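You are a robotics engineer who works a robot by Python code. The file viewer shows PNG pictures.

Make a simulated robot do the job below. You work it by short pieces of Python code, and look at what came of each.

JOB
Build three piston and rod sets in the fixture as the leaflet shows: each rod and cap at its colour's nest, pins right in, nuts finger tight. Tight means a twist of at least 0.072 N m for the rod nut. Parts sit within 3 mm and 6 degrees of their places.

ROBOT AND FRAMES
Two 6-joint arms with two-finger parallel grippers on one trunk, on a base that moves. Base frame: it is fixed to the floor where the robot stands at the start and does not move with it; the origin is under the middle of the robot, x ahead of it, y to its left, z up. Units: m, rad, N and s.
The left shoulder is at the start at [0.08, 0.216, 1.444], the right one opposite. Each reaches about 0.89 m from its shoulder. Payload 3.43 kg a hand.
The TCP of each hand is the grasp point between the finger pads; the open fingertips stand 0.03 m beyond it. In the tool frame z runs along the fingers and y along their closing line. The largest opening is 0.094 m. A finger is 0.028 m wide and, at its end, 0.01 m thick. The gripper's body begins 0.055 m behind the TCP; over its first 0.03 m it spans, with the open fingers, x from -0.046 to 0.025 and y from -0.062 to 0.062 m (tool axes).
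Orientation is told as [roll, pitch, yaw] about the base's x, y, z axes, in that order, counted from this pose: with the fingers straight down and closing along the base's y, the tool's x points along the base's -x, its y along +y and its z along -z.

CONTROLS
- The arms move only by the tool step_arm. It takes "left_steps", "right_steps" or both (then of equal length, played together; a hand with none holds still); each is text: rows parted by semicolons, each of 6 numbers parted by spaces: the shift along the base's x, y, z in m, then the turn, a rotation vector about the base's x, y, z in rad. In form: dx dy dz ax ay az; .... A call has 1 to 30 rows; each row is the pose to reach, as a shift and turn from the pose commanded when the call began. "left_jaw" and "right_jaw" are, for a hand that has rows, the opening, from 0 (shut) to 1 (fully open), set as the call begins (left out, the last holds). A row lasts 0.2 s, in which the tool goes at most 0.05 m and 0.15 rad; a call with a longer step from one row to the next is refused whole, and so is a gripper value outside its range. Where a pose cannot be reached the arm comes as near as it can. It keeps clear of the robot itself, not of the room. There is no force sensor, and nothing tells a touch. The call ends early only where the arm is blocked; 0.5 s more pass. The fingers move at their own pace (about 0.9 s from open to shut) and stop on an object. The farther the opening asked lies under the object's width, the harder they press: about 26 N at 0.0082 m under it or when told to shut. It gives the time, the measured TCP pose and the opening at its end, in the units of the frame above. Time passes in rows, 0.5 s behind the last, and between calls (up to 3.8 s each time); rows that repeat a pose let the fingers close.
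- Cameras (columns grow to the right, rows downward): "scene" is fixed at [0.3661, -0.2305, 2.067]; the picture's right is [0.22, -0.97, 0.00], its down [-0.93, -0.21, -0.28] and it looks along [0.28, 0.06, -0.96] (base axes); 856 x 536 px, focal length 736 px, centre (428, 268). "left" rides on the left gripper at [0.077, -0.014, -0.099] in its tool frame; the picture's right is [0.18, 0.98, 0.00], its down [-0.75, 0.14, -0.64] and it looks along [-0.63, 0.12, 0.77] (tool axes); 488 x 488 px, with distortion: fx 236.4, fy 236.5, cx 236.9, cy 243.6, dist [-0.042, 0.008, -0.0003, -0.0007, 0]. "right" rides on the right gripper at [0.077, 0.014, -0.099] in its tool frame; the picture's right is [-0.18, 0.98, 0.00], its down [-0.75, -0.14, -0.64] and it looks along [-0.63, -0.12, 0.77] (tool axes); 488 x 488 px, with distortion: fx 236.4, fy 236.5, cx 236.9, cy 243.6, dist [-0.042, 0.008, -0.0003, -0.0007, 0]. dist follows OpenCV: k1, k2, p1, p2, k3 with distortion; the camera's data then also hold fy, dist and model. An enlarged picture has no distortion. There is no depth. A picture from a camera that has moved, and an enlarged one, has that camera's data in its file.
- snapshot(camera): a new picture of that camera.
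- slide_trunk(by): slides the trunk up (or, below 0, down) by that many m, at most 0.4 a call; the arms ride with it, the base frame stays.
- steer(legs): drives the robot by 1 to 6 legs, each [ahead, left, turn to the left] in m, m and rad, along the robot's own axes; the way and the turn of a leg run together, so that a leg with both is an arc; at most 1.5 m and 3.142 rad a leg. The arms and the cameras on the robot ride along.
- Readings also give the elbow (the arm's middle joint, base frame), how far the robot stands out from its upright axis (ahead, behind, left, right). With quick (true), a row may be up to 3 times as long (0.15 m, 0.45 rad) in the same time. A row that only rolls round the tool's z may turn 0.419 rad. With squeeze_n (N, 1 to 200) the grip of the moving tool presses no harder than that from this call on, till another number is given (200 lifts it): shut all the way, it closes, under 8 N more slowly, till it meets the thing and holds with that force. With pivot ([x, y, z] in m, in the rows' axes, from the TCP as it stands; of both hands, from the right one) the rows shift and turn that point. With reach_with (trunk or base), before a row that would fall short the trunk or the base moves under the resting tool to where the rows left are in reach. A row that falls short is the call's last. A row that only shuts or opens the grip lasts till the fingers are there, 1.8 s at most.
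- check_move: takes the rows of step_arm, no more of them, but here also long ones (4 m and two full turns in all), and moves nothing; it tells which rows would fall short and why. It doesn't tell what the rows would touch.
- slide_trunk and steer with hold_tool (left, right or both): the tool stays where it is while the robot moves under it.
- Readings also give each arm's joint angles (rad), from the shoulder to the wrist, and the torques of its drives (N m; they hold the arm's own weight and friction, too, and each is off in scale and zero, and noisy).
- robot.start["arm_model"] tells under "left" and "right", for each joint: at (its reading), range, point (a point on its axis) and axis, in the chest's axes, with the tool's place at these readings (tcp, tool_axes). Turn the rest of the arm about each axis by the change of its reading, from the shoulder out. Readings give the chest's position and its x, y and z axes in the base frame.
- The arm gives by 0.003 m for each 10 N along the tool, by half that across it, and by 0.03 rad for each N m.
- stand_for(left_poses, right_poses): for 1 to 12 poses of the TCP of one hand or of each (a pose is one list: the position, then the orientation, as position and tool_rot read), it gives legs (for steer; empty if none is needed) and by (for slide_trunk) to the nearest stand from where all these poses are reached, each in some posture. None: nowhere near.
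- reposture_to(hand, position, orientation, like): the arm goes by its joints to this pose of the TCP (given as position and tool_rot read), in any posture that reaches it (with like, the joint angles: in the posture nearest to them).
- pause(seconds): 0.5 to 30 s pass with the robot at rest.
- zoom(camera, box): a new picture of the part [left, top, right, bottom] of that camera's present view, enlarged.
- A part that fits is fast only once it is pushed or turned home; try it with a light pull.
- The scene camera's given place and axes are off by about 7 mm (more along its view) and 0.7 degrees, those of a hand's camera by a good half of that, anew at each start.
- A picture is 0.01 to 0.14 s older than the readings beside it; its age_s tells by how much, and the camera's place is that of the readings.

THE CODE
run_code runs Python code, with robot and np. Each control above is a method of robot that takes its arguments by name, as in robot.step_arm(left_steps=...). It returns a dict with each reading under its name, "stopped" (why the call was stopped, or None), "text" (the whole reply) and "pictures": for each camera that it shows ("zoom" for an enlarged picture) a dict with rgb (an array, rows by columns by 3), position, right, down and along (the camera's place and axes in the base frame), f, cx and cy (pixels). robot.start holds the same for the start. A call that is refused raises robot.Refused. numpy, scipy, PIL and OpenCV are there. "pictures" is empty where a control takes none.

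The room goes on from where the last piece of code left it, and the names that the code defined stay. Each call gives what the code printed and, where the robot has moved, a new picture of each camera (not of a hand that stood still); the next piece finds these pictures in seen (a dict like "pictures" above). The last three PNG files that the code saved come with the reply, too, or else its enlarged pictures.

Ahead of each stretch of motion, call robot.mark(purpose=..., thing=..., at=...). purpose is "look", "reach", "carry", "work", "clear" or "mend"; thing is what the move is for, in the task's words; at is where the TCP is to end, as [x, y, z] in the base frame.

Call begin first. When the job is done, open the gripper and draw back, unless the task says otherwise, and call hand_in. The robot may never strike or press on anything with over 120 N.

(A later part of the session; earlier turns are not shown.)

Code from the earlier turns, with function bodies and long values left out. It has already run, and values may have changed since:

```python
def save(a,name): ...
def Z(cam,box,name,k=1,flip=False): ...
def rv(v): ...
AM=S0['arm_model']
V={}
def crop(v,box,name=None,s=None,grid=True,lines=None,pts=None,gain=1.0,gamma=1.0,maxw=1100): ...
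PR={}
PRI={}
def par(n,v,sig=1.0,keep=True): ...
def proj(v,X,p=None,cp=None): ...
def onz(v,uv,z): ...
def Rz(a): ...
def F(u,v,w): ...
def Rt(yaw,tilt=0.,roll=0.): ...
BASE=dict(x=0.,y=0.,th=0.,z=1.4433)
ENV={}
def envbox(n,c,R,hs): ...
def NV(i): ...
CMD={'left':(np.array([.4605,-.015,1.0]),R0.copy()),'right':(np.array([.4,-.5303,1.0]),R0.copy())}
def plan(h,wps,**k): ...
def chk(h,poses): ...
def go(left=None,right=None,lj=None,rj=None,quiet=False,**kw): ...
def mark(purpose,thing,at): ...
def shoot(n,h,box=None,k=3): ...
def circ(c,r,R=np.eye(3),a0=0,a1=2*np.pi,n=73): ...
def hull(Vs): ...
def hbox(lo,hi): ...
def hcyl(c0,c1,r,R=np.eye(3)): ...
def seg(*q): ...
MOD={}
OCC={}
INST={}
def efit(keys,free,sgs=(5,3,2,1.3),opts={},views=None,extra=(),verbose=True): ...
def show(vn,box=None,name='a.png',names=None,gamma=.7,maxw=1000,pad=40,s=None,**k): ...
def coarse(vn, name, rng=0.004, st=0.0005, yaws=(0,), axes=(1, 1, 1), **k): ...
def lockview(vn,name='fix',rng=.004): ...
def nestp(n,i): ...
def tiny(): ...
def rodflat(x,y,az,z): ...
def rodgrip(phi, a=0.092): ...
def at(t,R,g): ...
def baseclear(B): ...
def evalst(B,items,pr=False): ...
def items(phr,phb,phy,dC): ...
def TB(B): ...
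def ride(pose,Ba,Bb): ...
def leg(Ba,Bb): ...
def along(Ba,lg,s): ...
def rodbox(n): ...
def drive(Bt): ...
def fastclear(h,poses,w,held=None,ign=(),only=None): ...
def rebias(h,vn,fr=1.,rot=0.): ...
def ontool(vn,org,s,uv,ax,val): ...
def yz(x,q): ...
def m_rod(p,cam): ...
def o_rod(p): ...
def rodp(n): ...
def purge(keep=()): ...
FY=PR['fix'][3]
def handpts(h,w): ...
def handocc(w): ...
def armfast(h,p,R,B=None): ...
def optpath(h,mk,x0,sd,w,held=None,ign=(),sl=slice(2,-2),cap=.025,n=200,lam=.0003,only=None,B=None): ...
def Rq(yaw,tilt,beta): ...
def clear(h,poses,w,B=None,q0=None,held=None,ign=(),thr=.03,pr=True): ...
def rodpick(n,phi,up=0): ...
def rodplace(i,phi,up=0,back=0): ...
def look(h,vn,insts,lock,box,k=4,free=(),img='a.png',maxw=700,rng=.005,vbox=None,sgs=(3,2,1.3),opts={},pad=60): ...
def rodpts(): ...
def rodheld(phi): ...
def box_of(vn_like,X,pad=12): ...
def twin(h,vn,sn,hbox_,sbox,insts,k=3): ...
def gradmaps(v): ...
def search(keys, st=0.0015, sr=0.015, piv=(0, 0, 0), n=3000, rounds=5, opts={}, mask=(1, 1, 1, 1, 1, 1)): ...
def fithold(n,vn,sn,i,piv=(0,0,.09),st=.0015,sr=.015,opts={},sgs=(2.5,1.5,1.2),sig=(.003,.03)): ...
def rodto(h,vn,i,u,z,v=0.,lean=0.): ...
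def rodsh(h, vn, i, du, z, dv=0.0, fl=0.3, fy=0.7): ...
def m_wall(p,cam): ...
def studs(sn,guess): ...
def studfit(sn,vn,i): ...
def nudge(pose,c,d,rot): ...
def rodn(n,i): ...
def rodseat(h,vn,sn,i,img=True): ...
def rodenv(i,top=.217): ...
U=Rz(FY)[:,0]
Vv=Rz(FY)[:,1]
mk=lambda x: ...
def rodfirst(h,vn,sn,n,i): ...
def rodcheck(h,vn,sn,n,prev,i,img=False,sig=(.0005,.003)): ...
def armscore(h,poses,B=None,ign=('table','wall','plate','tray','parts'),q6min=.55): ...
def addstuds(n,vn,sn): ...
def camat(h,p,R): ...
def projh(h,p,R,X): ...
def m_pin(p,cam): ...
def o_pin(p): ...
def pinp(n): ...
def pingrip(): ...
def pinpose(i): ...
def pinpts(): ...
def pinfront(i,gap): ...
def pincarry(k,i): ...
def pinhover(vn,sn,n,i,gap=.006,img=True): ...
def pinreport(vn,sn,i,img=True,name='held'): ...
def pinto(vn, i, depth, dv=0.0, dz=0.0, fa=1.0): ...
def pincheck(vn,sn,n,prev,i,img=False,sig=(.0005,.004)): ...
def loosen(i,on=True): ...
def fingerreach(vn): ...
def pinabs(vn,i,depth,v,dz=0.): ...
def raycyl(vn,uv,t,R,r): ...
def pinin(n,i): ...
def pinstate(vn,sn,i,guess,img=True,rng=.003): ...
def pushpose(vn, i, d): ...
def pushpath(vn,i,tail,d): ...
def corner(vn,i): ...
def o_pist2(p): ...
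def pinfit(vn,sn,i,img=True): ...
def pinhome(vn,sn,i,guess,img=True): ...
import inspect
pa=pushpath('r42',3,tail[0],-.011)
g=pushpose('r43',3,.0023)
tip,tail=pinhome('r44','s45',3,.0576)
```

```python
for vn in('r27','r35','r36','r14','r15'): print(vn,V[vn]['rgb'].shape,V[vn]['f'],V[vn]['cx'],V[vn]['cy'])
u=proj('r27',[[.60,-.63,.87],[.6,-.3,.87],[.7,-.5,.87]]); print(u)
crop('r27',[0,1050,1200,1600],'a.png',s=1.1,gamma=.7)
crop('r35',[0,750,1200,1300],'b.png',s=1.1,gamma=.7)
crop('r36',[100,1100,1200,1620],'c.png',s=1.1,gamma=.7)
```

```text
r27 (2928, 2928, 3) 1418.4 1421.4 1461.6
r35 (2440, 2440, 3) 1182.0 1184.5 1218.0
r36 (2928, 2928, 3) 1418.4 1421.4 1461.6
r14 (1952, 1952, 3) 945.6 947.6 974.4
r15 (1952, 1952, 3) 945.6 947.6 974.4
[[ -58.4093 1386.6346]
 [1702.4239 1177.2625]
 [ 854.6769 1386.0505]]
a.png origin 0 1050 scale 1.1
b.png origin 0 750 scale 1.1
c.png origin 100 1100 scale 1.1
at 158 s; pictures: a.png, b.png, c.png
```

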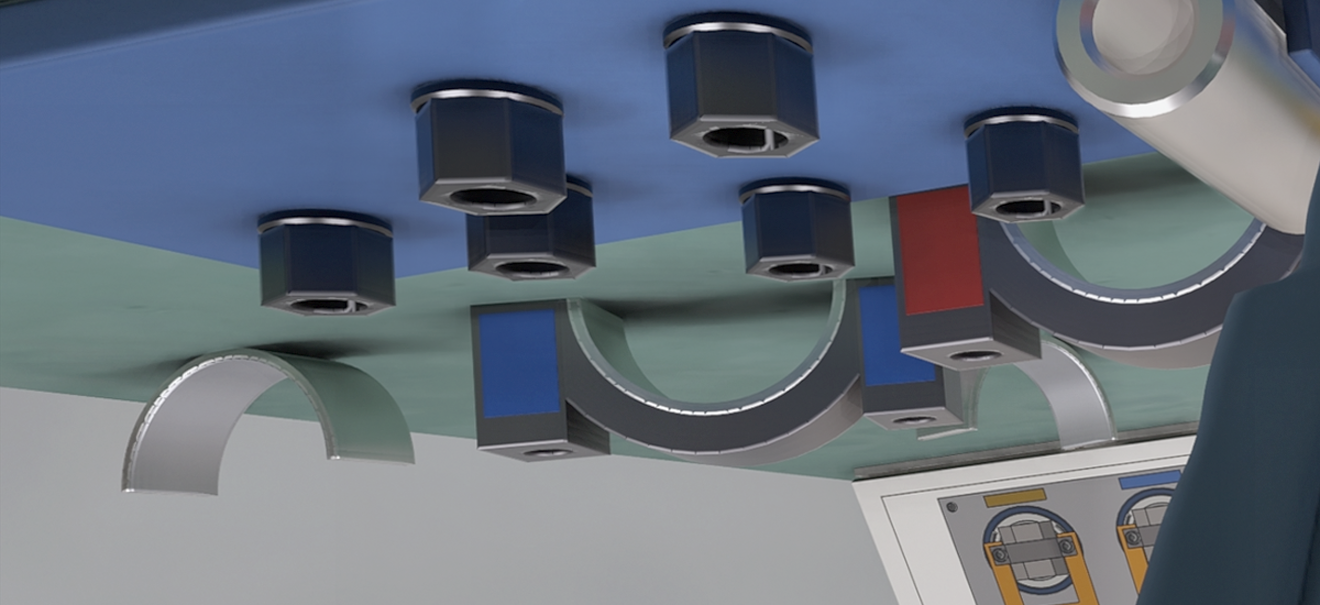

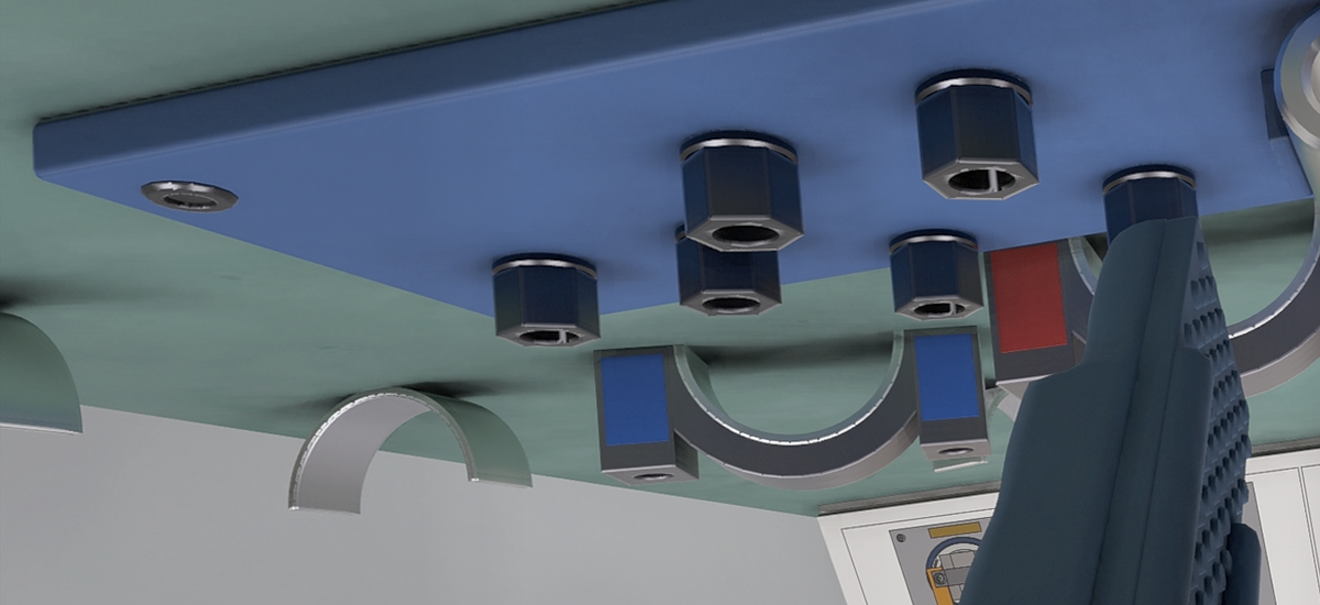

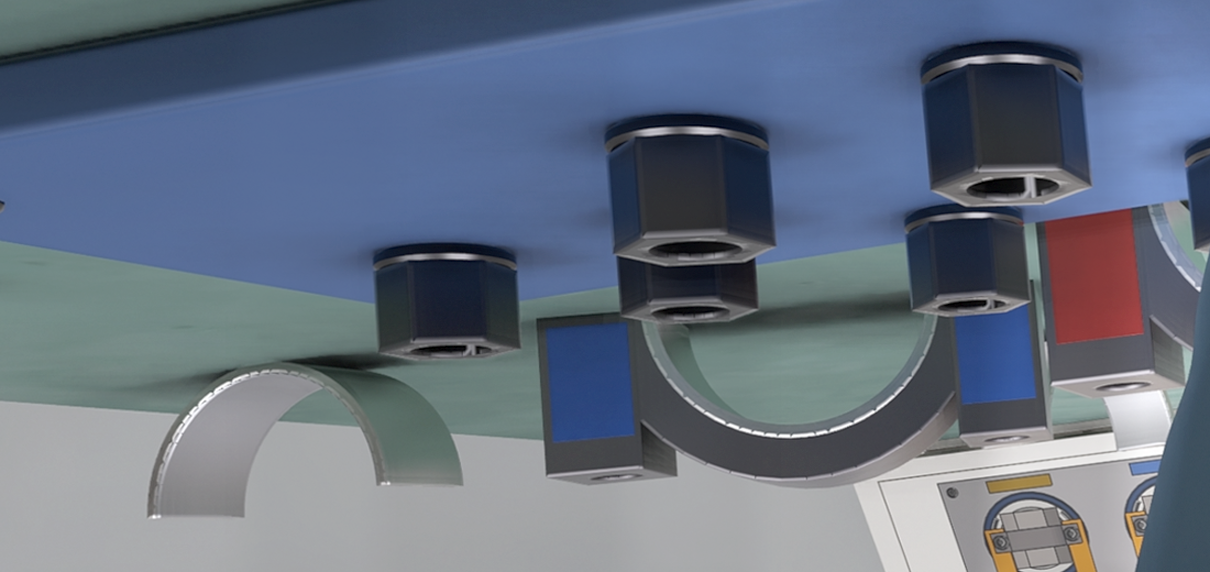

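```python
tz=.8609
def m_cap(p,cam):
    W,T,H,Rs,Ro,yb,sy,rh=p['cd']; a,b,c,d=p['csq']; C={}
    t=np.linspace(0,np.pi,25); t0=np.arccos(yb/Ro); t2=np.linspace(t0,np.pi-t0,21)
    for f,x in[('F',-1),('B',1)]:
        C['arc'+f]=yz(x*T,np.c_[Rs*np.cos(t),Rs*np.sin(t)]); C['oarc'+f]=yz(x*T,np.c_[Ro*np.cos(t2),Ro*np.sin(t2)])
        for s in(1,-1):
            C[f'out{f}{s}']=yz(x*T,[[s*Rs,0],[s*W,0],[s*W,H],[s*yb,H],[s*yb,Ro*np.sin(t0)]])
            if f=='F': C[f'sq{f}{s}']=yz(x*(T+.0001),[[s*a,c],[s*b,c],[s*b,d],[s*a,d],[s*a,c]])
    for s in(1,-1):
        for k,(y,z) in enumerate([(W,0),(W,H),(yb,H)]): C[f'ed{s}{k}']=seg([-T,s*y,z],[T,s*y,z])
        C[f'hole{s}']=circ([0,s*sy,H],rh,n=25)
    return C
def o_cap(p):
    W,T,H,Rs,Ro,yb,sy,rh=p['cd']; ex=lambda T,q:hull(np.vstack([yz(T,q),yz(-T,q)])); an=np.linspace(0,np.pi,9)
    return [hbox([-T,min(s*yb,s*W),0],[T,max(s*yb,s*W),H]) for s in(1,-1)]+[ex(T,[[r*np.cos(a),max(r*np.sin(a),0)] for r in(Rs+.0004,Ro) for a in(a0-.03,(a0+a1)/2,a1+.03)]) for a0,a1 in zip(an[:-1],an[1:])]
def m_shell(p,cam):
    R,w,T,e=p['shd']; t=np.linspace(e,np.pi-e,25); C={}
    for f,x in[('F',-1),('B',1)]:
        C['o'+f]=yz(x*T,np.c_[R*np.cos(t),-R*np.sin(t)]); C['i'+f]=yz(x*T,np.c_[(R-w)*np.cos(t),-(R-w)*np.sin(t)])
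    for s in(1,-1):
        for k,r in enumerate((R,R-w)): C[f'e{s}{k}']=seg([-T,s*r*np.cos(e),-r*np.sin(e)],[T,s*r*np.cos(e),-r*np.sin(e)])
    return C
def o_shell(p):
    R,w,T,e=p['shd']; ex=lambda T,q:hull(np.vstack([yz(T,q),yz(-T,q)])); an=np.linspace(e+.02,np.pi-e-.02,13)
    return [ex(T,[[r*np.cos(a),-r*np.sin(a)] for r in(R-w+.0003,R) for a in(a0-.02,(a0+a1)/2,a1+.02)]) for a0,a1 in zip(an[:-1],an[1:])]
def hexv(af,z): a=np.arange(7)*np.pi/3+np.pi/6; return np.c_[af/np.sqrt(3)*np.cos(a),af/np.sqrt(3)*np.sin(a),np.full(7,z)]
def m_nut(p,cam):
    af,H,rf,hf,rh=p['nd']; v=hexv(af,H); C={'top':v,'hole':circ([0,0,H],rh,n=19),'base':circ([0,0,0],rf,n=25)}
    for k in range(6): C[f'v{k}']=seg([*v[k,:2],hf+.0008],[*v[k,:2],H])
    return C
def o_nut(p):
    af,H,rf,hf,rh=p['nd']; return [hull(np.vstack([hexv(af,H)[:-1],hexv(af,hf)[:-1]])),hcyl([0,0,0],[0,0,hf],rf)]
MOD.update(cap=m_cap,shell=m_shell,nut=m_nut); OCC.update(cap=o_cap,shell=o_shell,nut=o_nut)
par('cd',[.0416,.0103,.028,.0252,.033,.0265,.0339,.0043],[.0003,.0003,.003,.0003,.003,.002,.0002,.001],keep=False); par('csq',[.0283,.0397,.002,.021],.002,keep=False)
par('shd',[.025,.0017,.0085,.02],[.001,.0005,.001,.05],keep=False); par('nd',[.013,.0115,.0075,.0012,.004],[.001,.001,.001,.0005,.001],keep=False)
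px=lambda x,y:np.array([2760,1680])+np.array([x,y])/.75
capp=lambda n:(lambda p,v:(np.r_[p[n][:2],tz],Rz(p[n][2])))
shp=lambda n:(lambda p,v:(np.r_[p[n][:2],tz+p['shd'][0]],Rz(p[n][2])@rv([p[n][3],0,0])))
nutp=lambda n:(lambda p,v:(np.r_[p[n][:2],p['tray'][2]],Rz(p[n][2])))
PART={}
for n,a,b in[('C3',(157,328),(342,381)),('C1',(438,391),(629,423)),('C2',(747,290),(927,368))]:
    A,B=onz('s46',px(*a),tz+.028),onz('s46',px(*b),tz+.028); d=A-B; par(n,[*(A+B)[:2]/2,np.arctan2(d[1],d[0])-np.pi/2],[.003,.003,.05],keep=False); PART[n]=('cap',capp(n)); print(n,PR[n],np.linalg.norm(d))
for n,a,b in[('SA',(752,61),(789,186)),('SB',(1029,386),(1166,390)),('SC',(1053,660),(1192,652))]:
    A,B=onz('s46',px(*a),tz+.025),onz('s46',px(*b),tz+.025); d=A-B; par(n,[*(A+B)[:2]/2,np.arctan2(d[1],d[0])-np.pi/2,0],[.003,.003,.05,.05],keep=False); PART[n]=('shell',shp(n)); print(n,PR[n],np.linalg.norm(d))
for k in range(6): par(f'N{k}',[*PR[f'n{k}'][:2],0],[.002,.002,.5],keep=False); PART[f'N{k}']=('nut',nutp(f'N{k}'))
print([k for k in PR if k.startswith('v_s')][:5], PR['tray'], PR['v_r36'], PR['v_r27'])
for vn in('s46','r27','r35','r36','r14','r15'): INST.setdefault(vn,{}).update(PART)
show('s46',[460*6,280*6,745*6,460*6],'a.png',s=.75); show('r27',[0,1050,1200,1600],'b.png',s=1.1)
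```

```text
C3 [ 0.5948 -0.32   -0.0604] 0.06773927817533668
C1 [ 0.5986 -0.4214  0.055 ] 0.0678417464543971
C2 [ 0.65   -0.5223 -0.2028] 0.06780918868890543
SA [ 0.7203 -0.4891 -1.1414  0.    ] 0.04763274301435711
SB [ 0.6502 -0.6164  0.1935  0.    ] 0.048582145129614465
SC [ 0.5589 -0.6357  0.2785  0.    ] 0.04868407031572443
[] [ 0.5234 -0.4086  0.8682  0.1407] [0. 0. 0. 0. 0. 0.] [ 0.0009  0.0008  0.002   0.0013  0.0005 -0.0014]
a.png origin 2760 1680 scale 0.75
b.png origin 0 1050 scale 1.1
at 158 s; pictures: a.png, b.png
```

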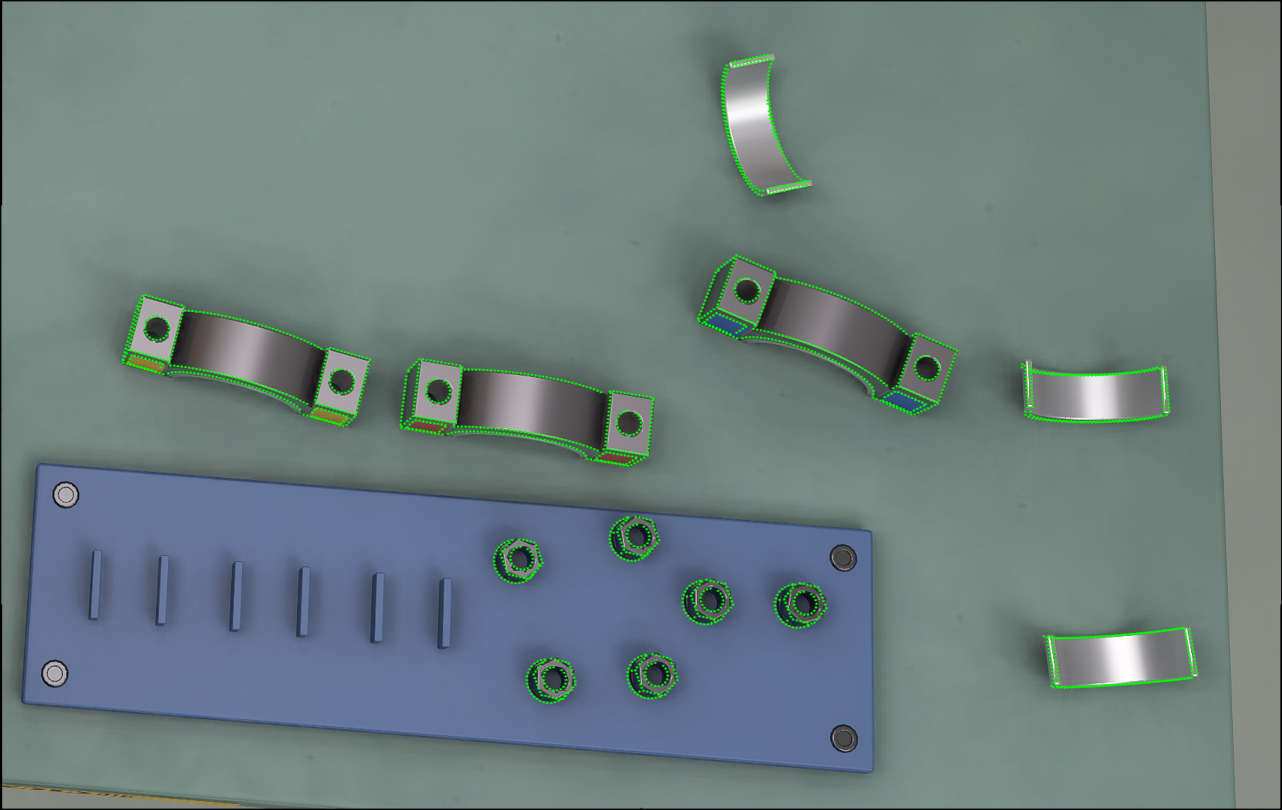

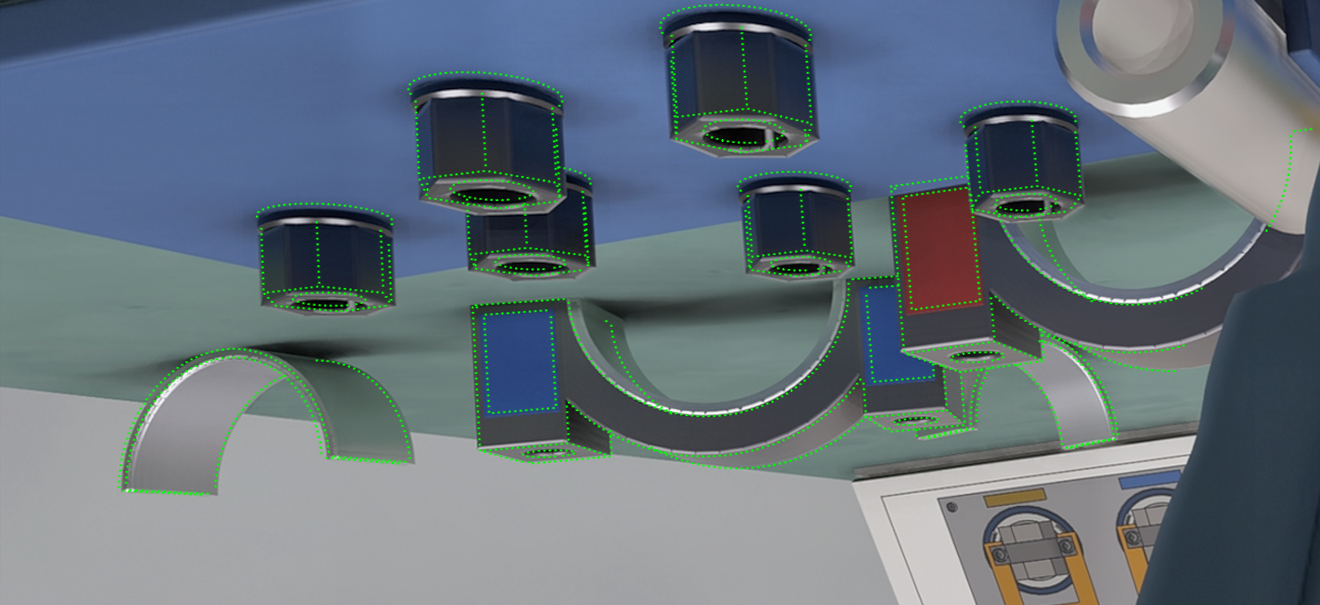

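```python
CS=['C1','C2','C3']; SS=['SA','SB','SC']; NS=[f'N{k}' for k in range(6)]
PR['v_r36']=PR['v_r35'].copy()
par('nz',[0.],.0005,keep=False)
nutp=lambda n:(lambda p,v:(np.r_[p[n][:2],p['tray'][2]+p['nz'][0]],Rz(p[n][2])))
for n in NS: PART[n]=('nut',nutp(n))
for vn in('s46','r27','r35','r36','r14','r15'): INST[vn].update(PART)
PR['csq']=np.array([.0275,.0405,.0007,.0215]); PRI['csq']=(PR['csq'].copy(),np.ones(4)*.002)
lockview('r36','C2',.003)
for vn in('r27','r35','r36'): PRI['v_'+vn]=(np.zeros(6),np.array([.0015]*3+[.003]*3))
ks=[('s46',n) for n in CS+SS]+[(vn,n) for vn in('r27','r35','r36') for n in('C1','C2','SB')]+[('r35','SC'),('r27','SA'),('r35','C3'),('r35','pin2'),('r35','P3'),('r35','fix')]
efit(ks,CS+SS+['cd','csq','shd','v_r27','v_r36','v_r35'],sgs=(5,3,2,1.5))
for n in ['cd','csq','shd']+CS+SS: print(n,(PR[n]*1000).round(2))
# hex yaw from the overhead picture
for n in NS:
    best=None
    for y in np.radians(np.arange(-30,30,3)):
        PR[n][2]=y; b=coarse('s46',n,rng=.0009,st=.0003,axes=(1,1,0),only=('top',))
        if best is None or b[0]>best[0]: best=(b[0],b[1],y)
    PR[n][2]=best[2]; PR[n][:2]+=best[1][:2]; PRI[n]=(PR[n].copy(),np.array([.001,.001,.1])); print(n,best)
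show('s46',[3380,2320,3900,2660],'a.png',s=2.2); show('r27',[0,1050,1200,1600],'b.png',s=1.1)
```

```text
('s46', 'C1') 266 med 0.43; ('s46', 'C2') 278 med 0.37; ('s46', 'C3') 258 med 0.59; ('s46', 'SA') 135 med 1.06; ('s46', 'SB') 140 med 0.69; ('s46', 'SC') 137 med 0.51; ('r27', 'C1') 207 med 0.35; ('r27', 'C2') 361 med 0.31; ('r27', 'SB') 170 med 0.4; ('r35', 'C1') 181 med 0.38; ('r35', 'C2') 334 med 0.34; ('r35', 'SB') 143 med 0.49; ('r36', 'C1') 264 med 0.63; ('r36', 'C2') 414 med 0.39; ('r36', 'SB') 181 med 0.35; ('r35', 'SC') 33 med 0.25; ('r27', 'SA') 90 med 0.7; ('r35', 'C3') 205 med 0.37; ('r35', 'pin2') 231 med 0.22; ('r35', 'P3') 453 med 0.5; ('r35', 'fix') 208 med 0.59; 
cd [41.73 10.33 27.65 25.15 32.49 26.4  33.86  4.26]
csq [27.34 40.31  0.06 22.03]
shd [24.84  1.29  8.49 14.73]
C1 [ 598.51 -421.9    55.05]
C2 [ 649.72 -522.56 -197.15]
C3 [ 594.35 -320.12  -57.02]
SA [  720.6   -489.47 -1144.61    12.14]
SB [ 650.89 -616.22  173.29    1.2 ]
SC [ 559.07 -635.75  279.33   -0.95]
N0 (np.float64(2.2724061964037245), array([-0., -0.,  0.]), np.float64(-0.15707963267948966))
N1 (np.float64(2.1414166023587318), array([ 0.0006, -0.0006,  0.    ]), np.float64(-0.4188790204786391))
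N2 (np.float64(2.210550028479168), array([ 0.0003, -0.0006,  0.    ]), np.float64(-0.20943951023931956))
N3 (np.float64(2.2190820354127223), array([-0.    , -0.0006,  0.    ]), np.float64(-0.20943951023931956))
N4 (np.float64(2.2446499931826818), array([ 0.0003, -0.0003,  0.    ]), np.float64(-0.3665191429188092))
N5 (np.float64(2.2404189139769715), array([-0.0003, -0.0003,  0.    ]), np.float64(-0.5235987755982988))
a.png origin 3380 2320 scale 2.2
b.png origin 0 1050 scale 1.1
at 158 s; pictures: a.png, b.png
```

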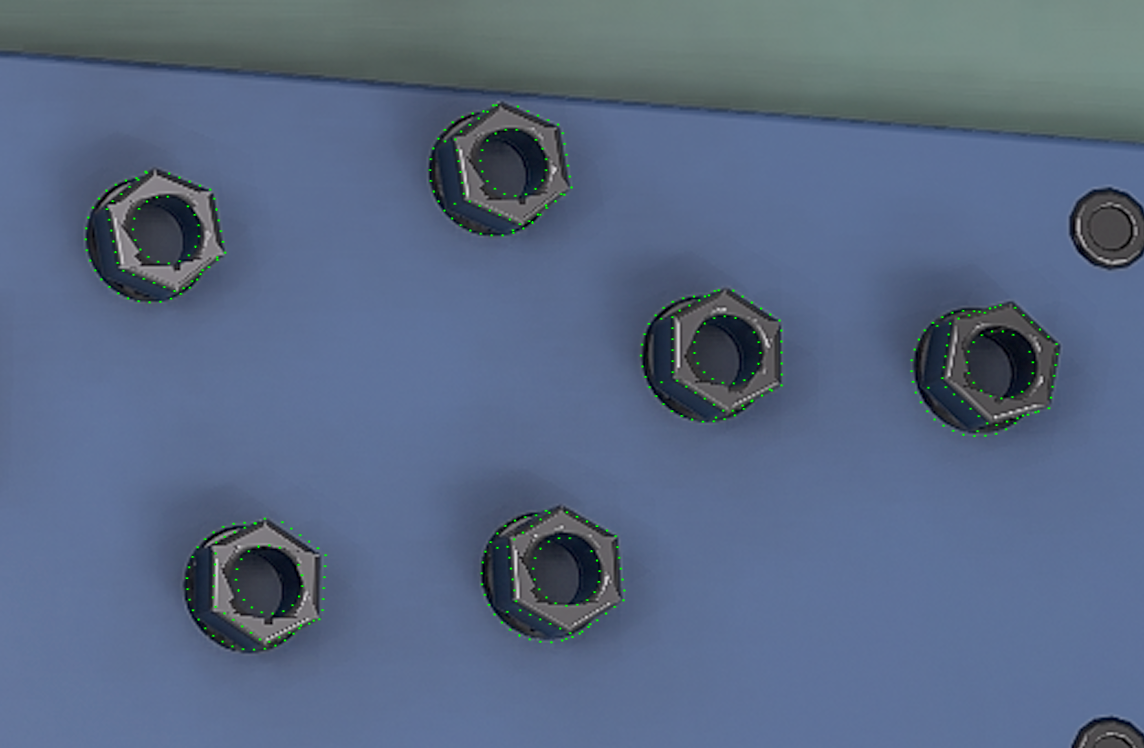

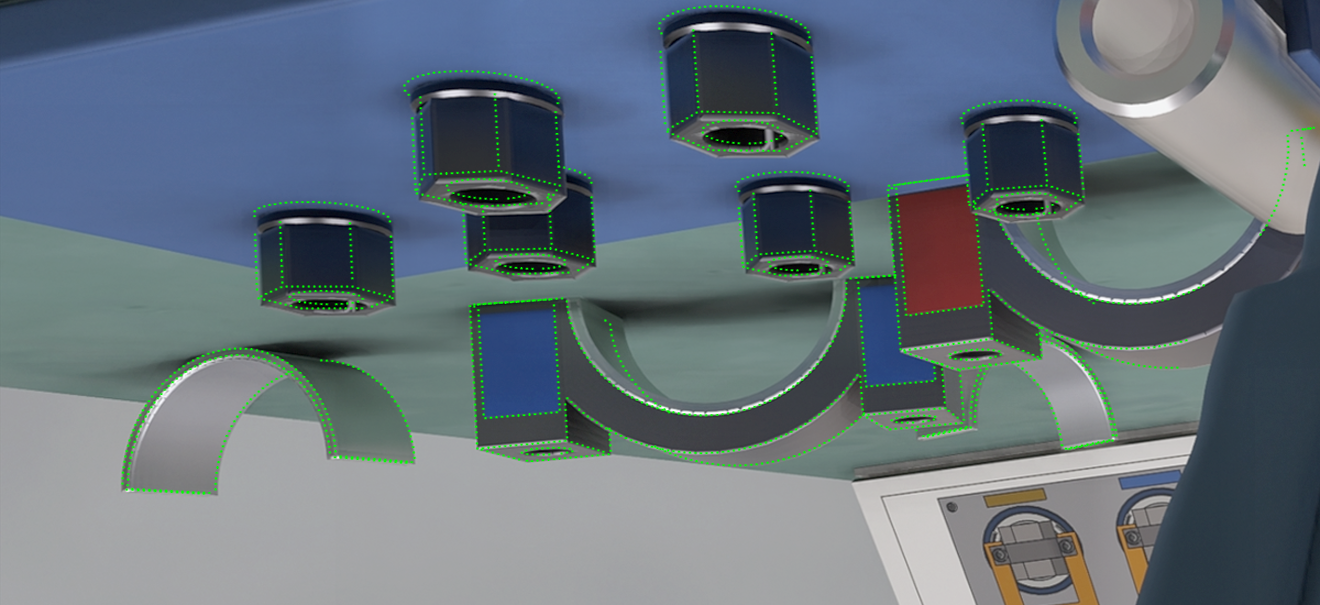

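```python
PR['csq'][2]=.0014; PRI['csq']=(PR['csq'].copy(),np.ones(4)*.0005); PR['nz'][0]=.0005; PR['nd'][2]=.0072; PR['nd'][1]=.0113; PR['N3'][2]=-.3; PR['N1'][:2]-=[.0005,0]
ks2=ks+[(vn,n) for vn in('s46','r27','r35','r36') for n in NS]
efit(ks2,CS+SS+NS+['cd','csq','shd','nd','nz','v_r27','v_r36','v_r35'],sgs=(4,3,2,1.5),verbose=False)
for n in ['cd','csq','shd','nd','nz']+CS+SS+NS+['v_r27','v_r35']: print(n,(PR[n]*1000).round(2))
show('s46',[3380,2320,3900,2660],'a.png',s=1.8); show('r36',[400,1100,1200,1480],'b.png',s=1.5)
```

```text
cd [41.74 10.35 27.63 25.14 32.46 26.41 33.86  4.27]
csq [27.34 40.33  1.87 21.98]
shd [24.86  1.28  8.47 16.59]
nd [12.75 11.37  7.46  1.2   4.16]
nz [0.85]
C1 [ 598.48 -421.9    54.73]
C2 [ 649.73 -522.6  -197.18]
C3 [ 594.36 -320.12  -56.51]
SA [  720.55  -489.49 -1144.36    12.18]
SB [ 650.86 -616.29  171.96    1.09]
SC [ 559.06 -635.78  280.47    0.24]
N0 [ 546.75 -427.55 -121.76]
N1 [ 508.57 -445.9  -368.77]
N2 [ 563.69 -466.77 -153.07]
N3 [ 517.97 -480.34 -307.54]
N4 [ 547.53 -495.31 -339.87]
N5 [ 553.44 -527.51 -507.23]
v_r27 [ 0.76  0.7   2.15  0.81  1.09 -1.3 ]
v_r35 [ 1.2   0.84  0.67 -0.12 -0.92 -1.37]
a.png origin 3380 2320 scale 1.8
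b.png origin 400 1100 scale 1.5
at 158 s; pictures: a.png, b.png
```

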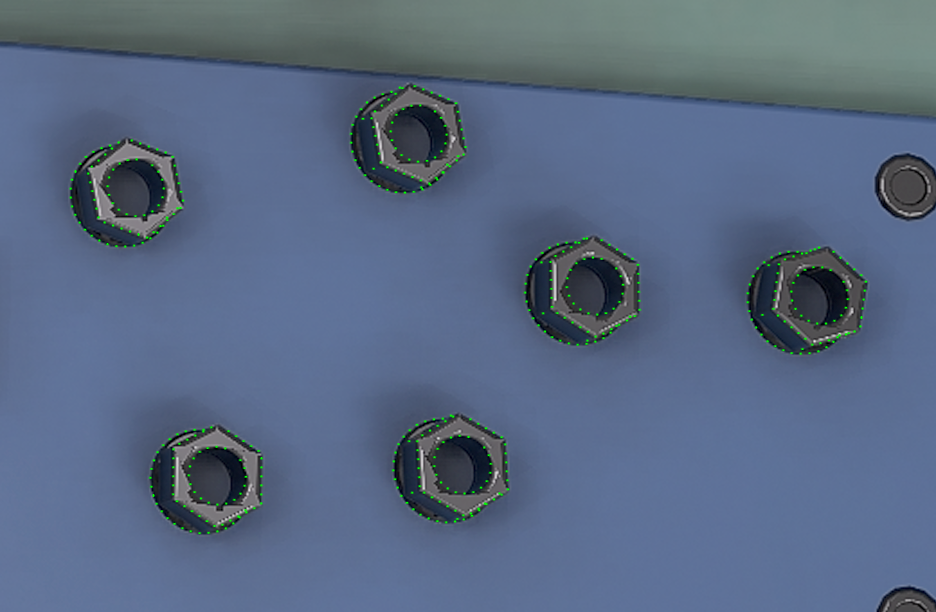

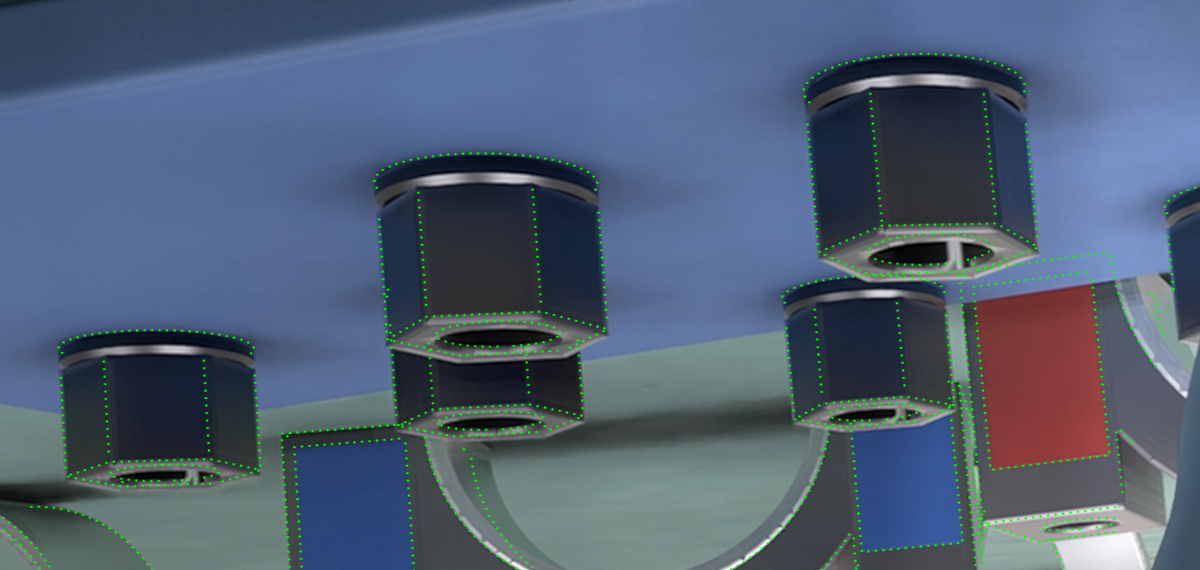

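```python
HS=.1768
TG={n:np.r_[PR[n][:2],tz+.031] for n in SS}; TG.update({n:np.r_[PR[n][:2],tz+.05] for n in CS}); TG.update({n:np.r_[PR[n][:2],.904] for n in('N1','N2','N5')})
for i in(1,3): TG[f'sh{i}']=F(0,NV(i),HS-.025+.033); TG[f'nut{i}']=F(0,NV(i)+(.034 if i==1 else -.034),HS+.063); TG[f'hov{i}']=F(0,NV(i)+(.034 if i==1 else -.034),HS+.10)
for B in[dict(x=.11,y=-.115,th=0,z=1.4433),dict(x=.11,y=-.115,th=0,z=1.47)]:
    print(B)
    for n,p in TG.items():
        a=armfast('right',p,Rt(FY+np.pi/2,0),B); print('  ',n,p.round(3),{k:round(float(a[k]),3) for k in('q2','q4','q6','reach')},((a['E']-[B['x'],B['y'],0])).round(2))
Z('scene',[470,115,640,190],'a.png',k=1.3); purge()
```

```text
{'x': 0.11, 'y': -0.115, 'th': 0, 'z': 1.4433}
   SA [ 0.721 -0.489  0.892] {'q2': 0.63, 'q4': 0.818, 'q6': 1.448, 'reach': 0.03} [ 0.31 -0.29  1.17]
   SB [ 0.651 -0.616  0.892] {'q2': 0.578, 'q4': 0.91, 'q6': 1.488, 'reach': 0.04} [ 0.27 -0.34  1.16]
   SC [ 0.559 -0.636  0.892] {'q2': 0.353, 'q4': 1.274, 'q6': 1.627, 'reach': 0.093} [ 0.2  -0.32  1.12]
   C1 [ 0.598 -0.422  0.911] {'q2': 0.176, 'q4': 1.582, 'q6': 1.758, 'reach': 0.152} [ 0.18 -0.24  1.09]
   C2 [ 0.65  -0.523  0.911] {'q2': 0.412, 'q4': 1.243, 'q6': 1.655, 'reach': 0.088} [ 0.24 -0.28  1.13]
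   C3 [ 0.594 -0.32   0.911] {'q2': 0.137, 'q4': 1.633, 'q6': 1.77, 'reach': 0.163} [ 0.17 -0.21  1.09]
   N1 [ 0.509 -0.446  0.904] {'q2': -0.045, 'q4': 1.824, 'q6': 1.779, 'reach': 0.208} [ 0.1  -0.22  1.08]
   N2 [ 0.564 -0.467  0.904] {'q2': 0.117, 'q4': 1.637, 'q6': 1.754, 'reach': 0.164} [ 0.15 -0.24  1.09]
   N5 [ 0.553 -0.528  0.904] {'q2': 0.16, 'q4': 1.581, 'q6': 1.742, 'reach': 0.152} [ 0.16 -0.26  1.09]
   sh1 [0.601 0.16  1.06 ] {'q2': 0.974, 'q4': 0.695, 'q6': 1.669, 'reach': 0.019} [0.29 0.03 1.27]
   nut1 [0.596 0.194 1.115] {'q2': 1.132, 'q4': 0.545, 'q6': 1.677, 'reach': 0.009} [0.29 0.06 1.32]
   hov1 [0.596 0.194 1.152] {'q2': 1.144, 'q4': 0.636, 'q6': 1.78, 'reach': 0.015} [0.29 0.06 1.33]
   sh3 [ 0.639 -0.106  1.06 ] {'q2': 0.501, 'q4': 1.575, 'q6': 2.077, 'reach': 0.151} [ 0.26 -0.12  1.14]
   nut3 [ 0.644 -0.139  1.115] {'q2': 0.546, 'q4': 1.69, 'q6': 2.236, 'reach': 0.176} [ 0.28 -0.13  1.15]
   hov3 [ 0.644 -0.139  1.152] {'q2': 0.604, 'q4': 1.723, 'q6': 2.327, 'reach': 0.184} [ 0.3  -0.12  1.17]
{'x': 0.11, 'y': -0.115, 'th': 0, 'z': 1.47}
   SA [ 0.721 -0.489  0.892] {'q2': 0.674, 'q4': 0.651, 'q6': 1.325, 'reach': 0.016} [ 0.32 -0.29  1.21]
   SB [ 0.651 -0.616  0.892] {'q2': 0.61, 'q4': 0.768, 'q6': 1.377, 'reach': 0.026} [ 0.28 -0.34  1.19]
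   SC [ 0.559 -0.636  0.892] {'q2': 0.362, 'q4': 1.176, 'q6': 1.538, 'reach': 0.077} [ 0.21 -0.32  1.14]
   C1 [ 0.598 -0.422  0.911] {'q2': 0.174, 'q4': 1.502, 'q6': 1.676, 'reach': 0.135} [ 0.18 -0.24  1.12]
   C2 [ 0.65  -0.523  0.911] {'q2': 0.418, 'q4': 1.149, 'q6': 1.568, 'reach': 0.072} [ 0.25 -0.29  1.15]
   C3 [ 0.594 -0.32   0.911] {'q2': 0.134, 'q4': 1.553, 'q6': 1.687, 'reach': 0.146} [ 0.16 -0.21  1.12]
   N1 [ 0.509 -0.446  0.904] {'q2': -0.049, 'q4': 1.744, 'q6': 1.695, 'reach': 0.189} [ 0.1  -0.22  1.11]
   N2 [ 0.564 -0.467  0.904] {'q2': 0.115, 'q4': 1.555, 'q6': 1.67, 'reach': 0.147} [ 0.15 -0.24  1.11]
   N5 [ 0.553 -0.528  0.904] {'q2': 0.159, 'q4': 1.499, 'q6': 1.658, 'reach': 0.135} [ 0.16 -0.26  1.12]
   sh1 [0.601 0.16  1.06 ] {'q2': 0.986, 'q4': 0.587, 'q6': 1.574, 'reach': 0.012} [0.29 0.03 1.3 ]
   nut1 [0.596 0.194 1.115] {'q2': 1.149, 'q4': 0.426, 'q6': 1.575, 'reach': 0.004} [0.29 0.06 1.36]
   hov1 [0.596 0.194 1.152] {'q2': 1.133, 'q4': 0.576, 'q6': 1.709, 'reach': 0.011} [0.29 0.06 1.35]
   sh3 [ 0.639 -0.106  1.06 ] {'q2': 0.475, 'q4': 1.53, 'q6': 2.005, 'reach': 0.141} [ 0.26 -0.13  1.16]
   nut3 [ 0.644 -0.139  1.115] {'q2': 0.51, 'q4': 1.658, 'q6': 2.168, 'reach': 0.169} [ 0.27 -0.13  1.17]
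   hov3 [ 0.644 -0.139  1.152] {'q2': 0.562, 'q4': 1.7, 'q6': 2.262, 'reach': 0.178} [ 0.29 -0.13  1.18]
at 158 s; pictures: a.png
```

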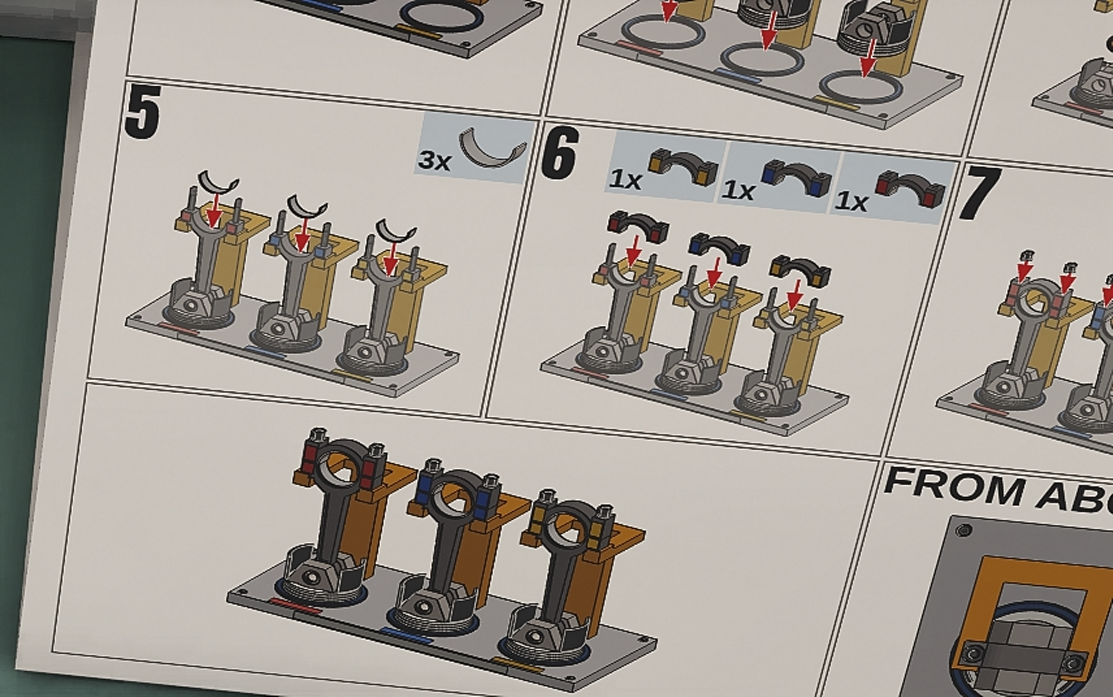

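```python
def marg(S,p):
    # S: shoulder xyz (...,3); p: tcp with upright tool -> wrist margin (rad), reach margin (m)
    d=p+[0,0,.205]-S; r=np.hypot(d[...,0],d[...,1]); D=np.hypot(r,d[...,2]); L1,L2=.3643,.3196; Dc=np.minimum(D,L1+L2-1e-6)
    b=np.arccos((L2**2+Dc**2-L1**2)/(2*L2*Dc)); return 2.007-(np.arctan2(d[...,2],r)+b+.116+np.pi/2),L1+L2-D
def bestS(P,zs=np.arange(1.40,1.509,.004),pr=True):
    u,v,z=np.meshgrid(np.arange(-.66,-.40,.004),np.arange(-.45,.1,.004),zs,indexing='ij'); S=F(0,0,0)+u[...,None]*U+v[...,None]*Vv; S[...,2]=z; m=np.full(u.shape,9.)
    for p in P: a,b=marg(S,p); m=np.minimum(m,np.minimum(a,b*6))
    j=np.unravel_index(m.argmax(),m.shape); s=S[j]; B=dict(x=s[0]-.0797,y=s[1]+.2157,th=0,z=s[2])
    if pr: print('m',m[j].round(3),'uvz',round(u[j],3),round(v[j],3),round(z[j],3),'base',round(B['x'],3),round(B['y'],3),'baseclear',round(baseclear(B),3))
    return B
pk={n:np.r_[PR[n][:2],tz+.031] for n in SS}; pk.update({n:np.r_[PR[n][:2],tz+.048] for n in CS}); pk.update({n:np.r_[PR[n][:2],.904] for n in NS})
shP=lambda i:[F(0,NV(i),HS-.025+.034),F(0,NV(i),HS-.025+.055)]
cpP=lambda i:[F(0,NV(i),HS+.048),F(0,NV(i),HS+.048+.043)]
ntP=lambda i:[F(0,NV(i)+s*.034,HS+.0276+.035+d) for s in(1,-1) for d in(0,.015)]
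print('shells'); bestS([pk[n] for n in SS]+shP(1)+shP(2)+shP(3))
print('caps'); bestS([pk[n] for n in CS]+cpP(1)+cpP(2)+cpP(3))
print('nuts'); bestS([pk[n] for n in NS]+ntP(1)+ntP(2)+ntP(3))
print('caps+nuts'); bestS([pk[n] for n in NS+CS]+sum([ntP(i)+cpP(i) for i in(1,2,3)],[]))
for n,i in[('SA',1),('SA',2),('SA',3),('SB',1),('SB',2),('SB',3),('SC',1),('SC',2),('SC',3)]: print(n,i,end=' '); bestS([pk[n]]+shP(i))
for i in(1,2,3): print('cap',i,end=' '); bestS([pk[f'C{i}']]+cpP(i))
for i,ns in[(1,('N0','N1')),(2,('N2','N3')),(3,('N4','N5')),(1,('N4','N5')),(3,('N0','N1'))]: print('nut',i,ns,end=' '); bestS([pk[n] for n in ns]+ntP(i))
print(AM['right']['range'])
```

```text
shells
m 0.027 uvz -0.464 -0.298 1.508 base 0.123 -0.118 baseclear 0.093
caps
m -0.036 uvz -0.528 -0.258 1.508 base 0.054 -0.087 baseclear 0.121
nuts
m 0.023 uvz -0.556 -0.174 1.508 base 0.014 -0.008 baseclear 0.149
caps+nuts
m -0.052 uvz -0.524 -0.242 1.508 base 0.056 -0.071 baseclear 0.117
SA 1 m 0.256 uvz -0.404 -0.298 1.508 base 0.182 -0.109 baseclear 0.054
SA 2 m 0.26 uvz -0.404 -0.434 1.508 base 0.202 -0.244 baseclear 0.126
SA 3 m 0.186 uvz -0.472 -0.45 1.508 base 0.137 -0.269 baseclear 0.152
SB 1 m 0.256 uvz -0.404 -0.298 1.508 base 0.182 -0.109 baseclear 0.054
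SB 2 m 0.26 uvz -0.404 -0.434 1.508 base 0.202 -0.244 baseclear 0.126
SB 3 m 0.26 uvz -0.504 -0.446 1.508 base 0.104 -0.27 baseclear 0.171
SC 1 m 0.259 uvz -0.448 -0.254 1.508 base 0.133 -0.072 baseclear 0.064
SC 2 m 0.26 uvz -0.404 -0.434 1.508 base 0.202 -0.244 baseclear 0.126
SC 3 m 0.261 uvz -0.544 -0.37 1.508 base 0.054 -0.2 baseclear 0.168
cap 1 m 0.189 uvz -0.424 -0.318 1.508 base 0.165 -0.132 baseclear 0.074
cap 2 m 0.189 uvz -0.472 -0.402 1.508 base 0.13 -0.222 baseclear 0.138
cap 3 m 0.188 uvz -0.592 -0.318 1.508 base -0.001 -0.156 baseclear 0.185
nut 1 ('N0', 'N1') m 0.153 uvz -0.556 -0.126 1.508 base 0.008 0.039 baseclear 0.149
nut 2 ('N2', 'N3') m 0.163 uvz -0.572 -0.226 1.508 base 0.006 -0.062 baseclear 0.165
nut 3 ('N4', 'N5') m 0.181 uvz -0.596 -0.29 1.508 base -0.009 -0.129 baseclear 0.189
nut 1 ('N4', 'N5') m 0.143 uvz -0.524 -0.186 1.508 base 0.048 -0.015 baseclear 0.117
nut 3 ('N0', 'N1') m 0.194 uvz -0.608 -0.238 1.508 base -0.028 -0.079 baseclear 0.201
[[-1.8675, 1.8675], [-1.15192, 2.16421], [0.0, 0.0], [0.03491, 2.56563], [-2.86234, 2.86234], [-2.00713, 2.00713], [-3.00197, 3.00197]]
at 158 s; pictures: none, as the robot has not moved
```

```python
pk.update({n:np.r_[PR[n][:2],tz+.044] for n in CS})
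shP=lambda i:[F(0,NV(i),HS-.02515+.034),F(0,NV(i),HS-.02515+.044)]
cpP=lambda i:[F(0,NV(i),HS+.044),F(0,NV(i),HS+.044+.042)]
print('A: shells, caps 1 2'); BA=bestS([pk[n] for n in SS+['C1','C2']]+shP(1)+shP(2)+shP(3)+cpP(1)+cpP(2))
print('A2: shells, cap 1'); bestS([pk[n] for n in SS+['C1']]+shP(1)+shP(2)+shP(3)+cpP(1))
print('A3: shells 1 2, caps 1 2'); bestS([pk[n] for n in ['SA','SB','C1','C2']]+shP(1)+shP(2)+cpP(1)+cpP(2))
print('B: cap 2 3, nuts 3'); bestS([pk[n] for n in ['C2','C3','N4','N5']]+cpP(2)+cpP(3)+ntP(3))
print('B2: cap 3, nuts 3 2'); bestS([pk[n] for n in ['C3','N2','N3','N4','N5']]+cpP(3)+ntP(3)+ntP(2))
print('B3: shell 3, cap 2 3'); bestS([pk[n] for n in ['SC','C2','C3']]+cpP(2)+cpP(3)+shP(3))
print('B4: shell 3, cap 3'); bestS([pk[n] for n in ['SC','C3']]+cpP(3)+shP(3))
print('D: nuts 1 2'); bestS([pk[n] for n in ['N0','N1','N2','N3']]+ntP(1)+ntP(2))
print('E: cap 1, nuts 1'); bestS([pk[n] for n in ['N0','N1','C1']]+ntP(1)+cpP(1))
print('E2: cap 1 2, nuts 1'); bestS([pk[n] for n in ['N0','N1','C1','C2']]+ntP(1)+cpP(1)+cpP(2))
# self-clearance of the camera under the forearm, tested at the present stand for several wrist bends
S=armfast('right',*CMD['right'])['S']
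for z in(.98,1.02,1.05,1.075):
    p=np.array([S[0]+.56,S[1]-.05,z]); print(z,'q6',round(armfast('right',p,Rt(0,0))['q6'],3),end=' ')
    chk('right',[(p,Rt(0,0)),(p,Rt(.5,0)),(p,Rt(1,0)),(p,Rt(.25,0)),(p,Rt(-.25,0)),(p,Rt(-.5,0)),(p,Rt(-1,0))])
tiny()
```

```text
A: shells, caps 1 2
m 0.006 uvz -0.468 -0.298 1.508 base 0.119 -0.118 baseclear 0.096
A2: shells, cap 1
m 0.047 uvz -0.456 -0.302 1.508 base 0.131 -0.121 baseclear 0.088
A3: shells 1 2, caps 1 2
m 0.006 uvz -0.468 -0.298 1.508 base 0.119 -0.118 baseclear 0.096
B: cap 2 3, nuts 3
m 0.064 uvz -0.544 -0.338 1.508 base 0.049 -0.169 baseclear 0.159
B2: cap 3, nuts 3 2
m 0.097 uvz -0.58 -0.238 1.508 base -0.0 -0.075 baseclear 0.173
B3: shell 3, cap 2 3
m 0.069 uvz -0.544 -0.334 1.508 base 0.049 -0.165 baseclear 0.156
B4: shell 3, cap 3
m 0.165 uvz -0.552 -0.394 1.508 base 0.049 -0.225 baseclear 0.181
D: nuts 1 2
m 0.064 uvz -0.556 -0.158 1.508 base 0.012 0.008 baseclear 0.149
E: cap 1, nuts 1
m 0.143 uvz -0.532 -0.174 1.508 base 0.038 -0.005 baseclear 0.125
E2: cap 1 2, nuts 1
m 0.02 uvz -0.504 -0.246 1.508 base 0.076 -0.072 baseclear 0.097
0.98 q6 1.728 every row is in reach
1.02 q6 1.844 every row is in reach
1.05 q6 1.924 every row is in reach
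1.075 q6 1.988 every row is in reach
at 158 s; pictures: scene, t.png
```

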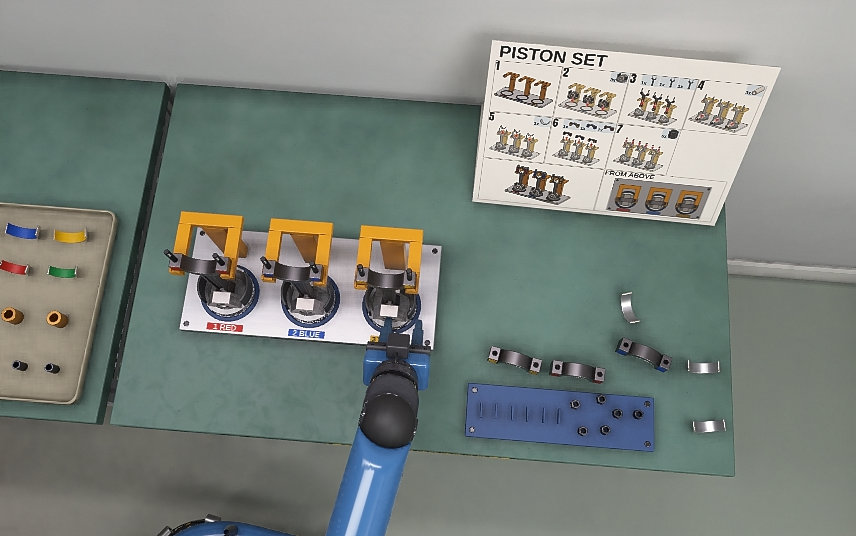

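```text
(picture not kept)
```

```python
SA_=dict(x=.131,y=-.121,th=0,z=1.506); SB_=dict(x=.049,y=-.169,th=0,z=1.506); SD_=dict(x=.012,y=.008,th=0,z=1.506)
ENV.pop('caps',None); ENV.pop('nuts',None)
for n in CS: t,R=capp(n)(PR,None); envbox(n,t+[0,0,.0163],R,[.0104,.0418,.0163])
for n in SS: t,R=shp(n)(PR,None); envbox(n,t-[0,0,.0124],R,[.0085,.025,.0125])
for n in NS: t,R=nutp(n)(PR,None); envbox(n,t+[0,0,.0057],R,[.0075,.0075,.0057])
B1=dict(BASE,z=SA_['z']); lg=leg(B1,SA_); print(lg,min(baseclear(along(B1,lg,s)) for s in np.linspace(0,1,11)))
def shgrip(): R=Rt(np.pi/2,0); return np.array([0,0,-PR['shd'][0]+.0012+.03]),R
pg,Rg=at(*shp('SA')(PR,None),shgrip()); Rg=Rt(PR['SA'][2]+np.pi/2,0); print(pg)
hov=(pg+[-.012,.012,.105],Rg); pre=ride(hov,SA_,B1); pre=(pre[0]-[0,0,SA_['z']-BASE['z']],pre[1]); print(pre[0], ride(hov,SA_,BASE)[0])
p0,Q=CMD['right']
pa=plan('right',[(p0-.045*U+[0,0,.006],Q,.1),(np.array([.52,-.20,.945]),Rt(FY+.1,.45),.2),(*pre,.2)])
clear('right',pa,.035,thr=.03); chk('right',pa); print(len(pa))
for s in np.linspace(0,1,6):
    Bs=along(B1,lg,s); ps=ride((pre[0]+[0,0,SA_['z']-BASE['z']],pre[1]),B1,Bs); pl=ride((CMD['left'][0]+[0,0,SA_['z']-BASE['z']],CMD['left'][1]),B1,Bs)
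    print(ps[0].round(3),round(fastclear('right',[ps],.035),3),round(armscore('right',[ps],Bs)[0],3),pl[0].round(3),round(fastclear('left',[pl],.09),3))
tiny()
```

```text
[0.17630031799998053, -0.2000358497749771, 0.003] 0.0887885259310274
[ 0.7205 -0.4895  0.8921]
[ 0.5314 -0.2789  0.9344] [ 0.5314 -0.2789  0.9344]
right ik err 0.0 q end [ 0.28  0.47  1.22  0.   -1.69 -0.7 ] max dq 0.17 lim margin [1.59 1.2  0.9  2.65 0.31 2.3 ]
   finger-n3 -11@0, finger-plate 18@0, finger-Q3s 22@0, finger-cr0-1 28@11, finger-cr01 29@9
every row is in reach
12
[ 0.531 -0.279  0.997] 0.081 0.17 [0.283 0.507 1.233] 0.328
[ 0.567 -0.319  0.997] 0.074 0.183 [0.317 0.467 1.233] 0.316
[ 0.602 -0.358  0.997] 0.074 0.206 [0.352 0.427 1.233] 0.307
[ 0.638 -0.398  0.997] 0.074 0.23 [0.387 0.387 1.233] 0.269
[ 0.673 -0.438  0.997] 0.075 0.254 [0.422 0.348 1.233] 0.225
[ 0.708 -0.478  0.997] 0.078 0.255 [0.457 0.308 1.233] 0.186
at 158 s; pictures: scene, t.png
```

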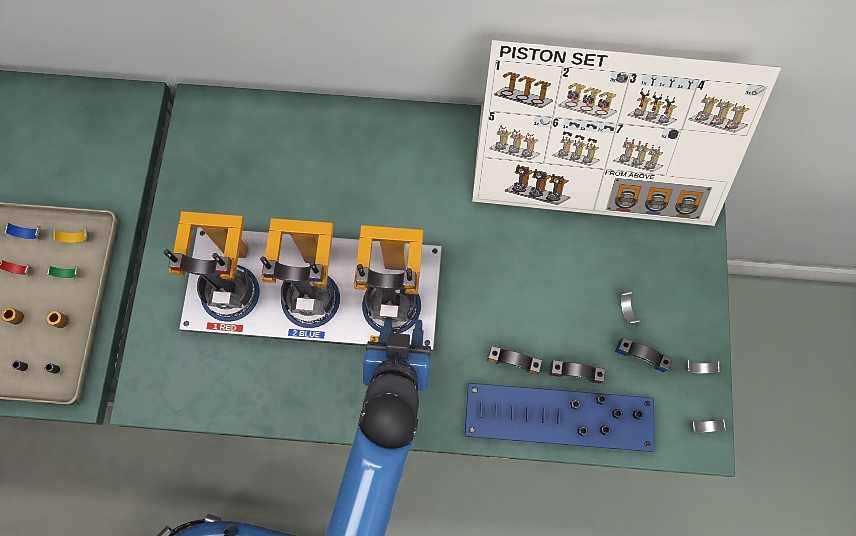

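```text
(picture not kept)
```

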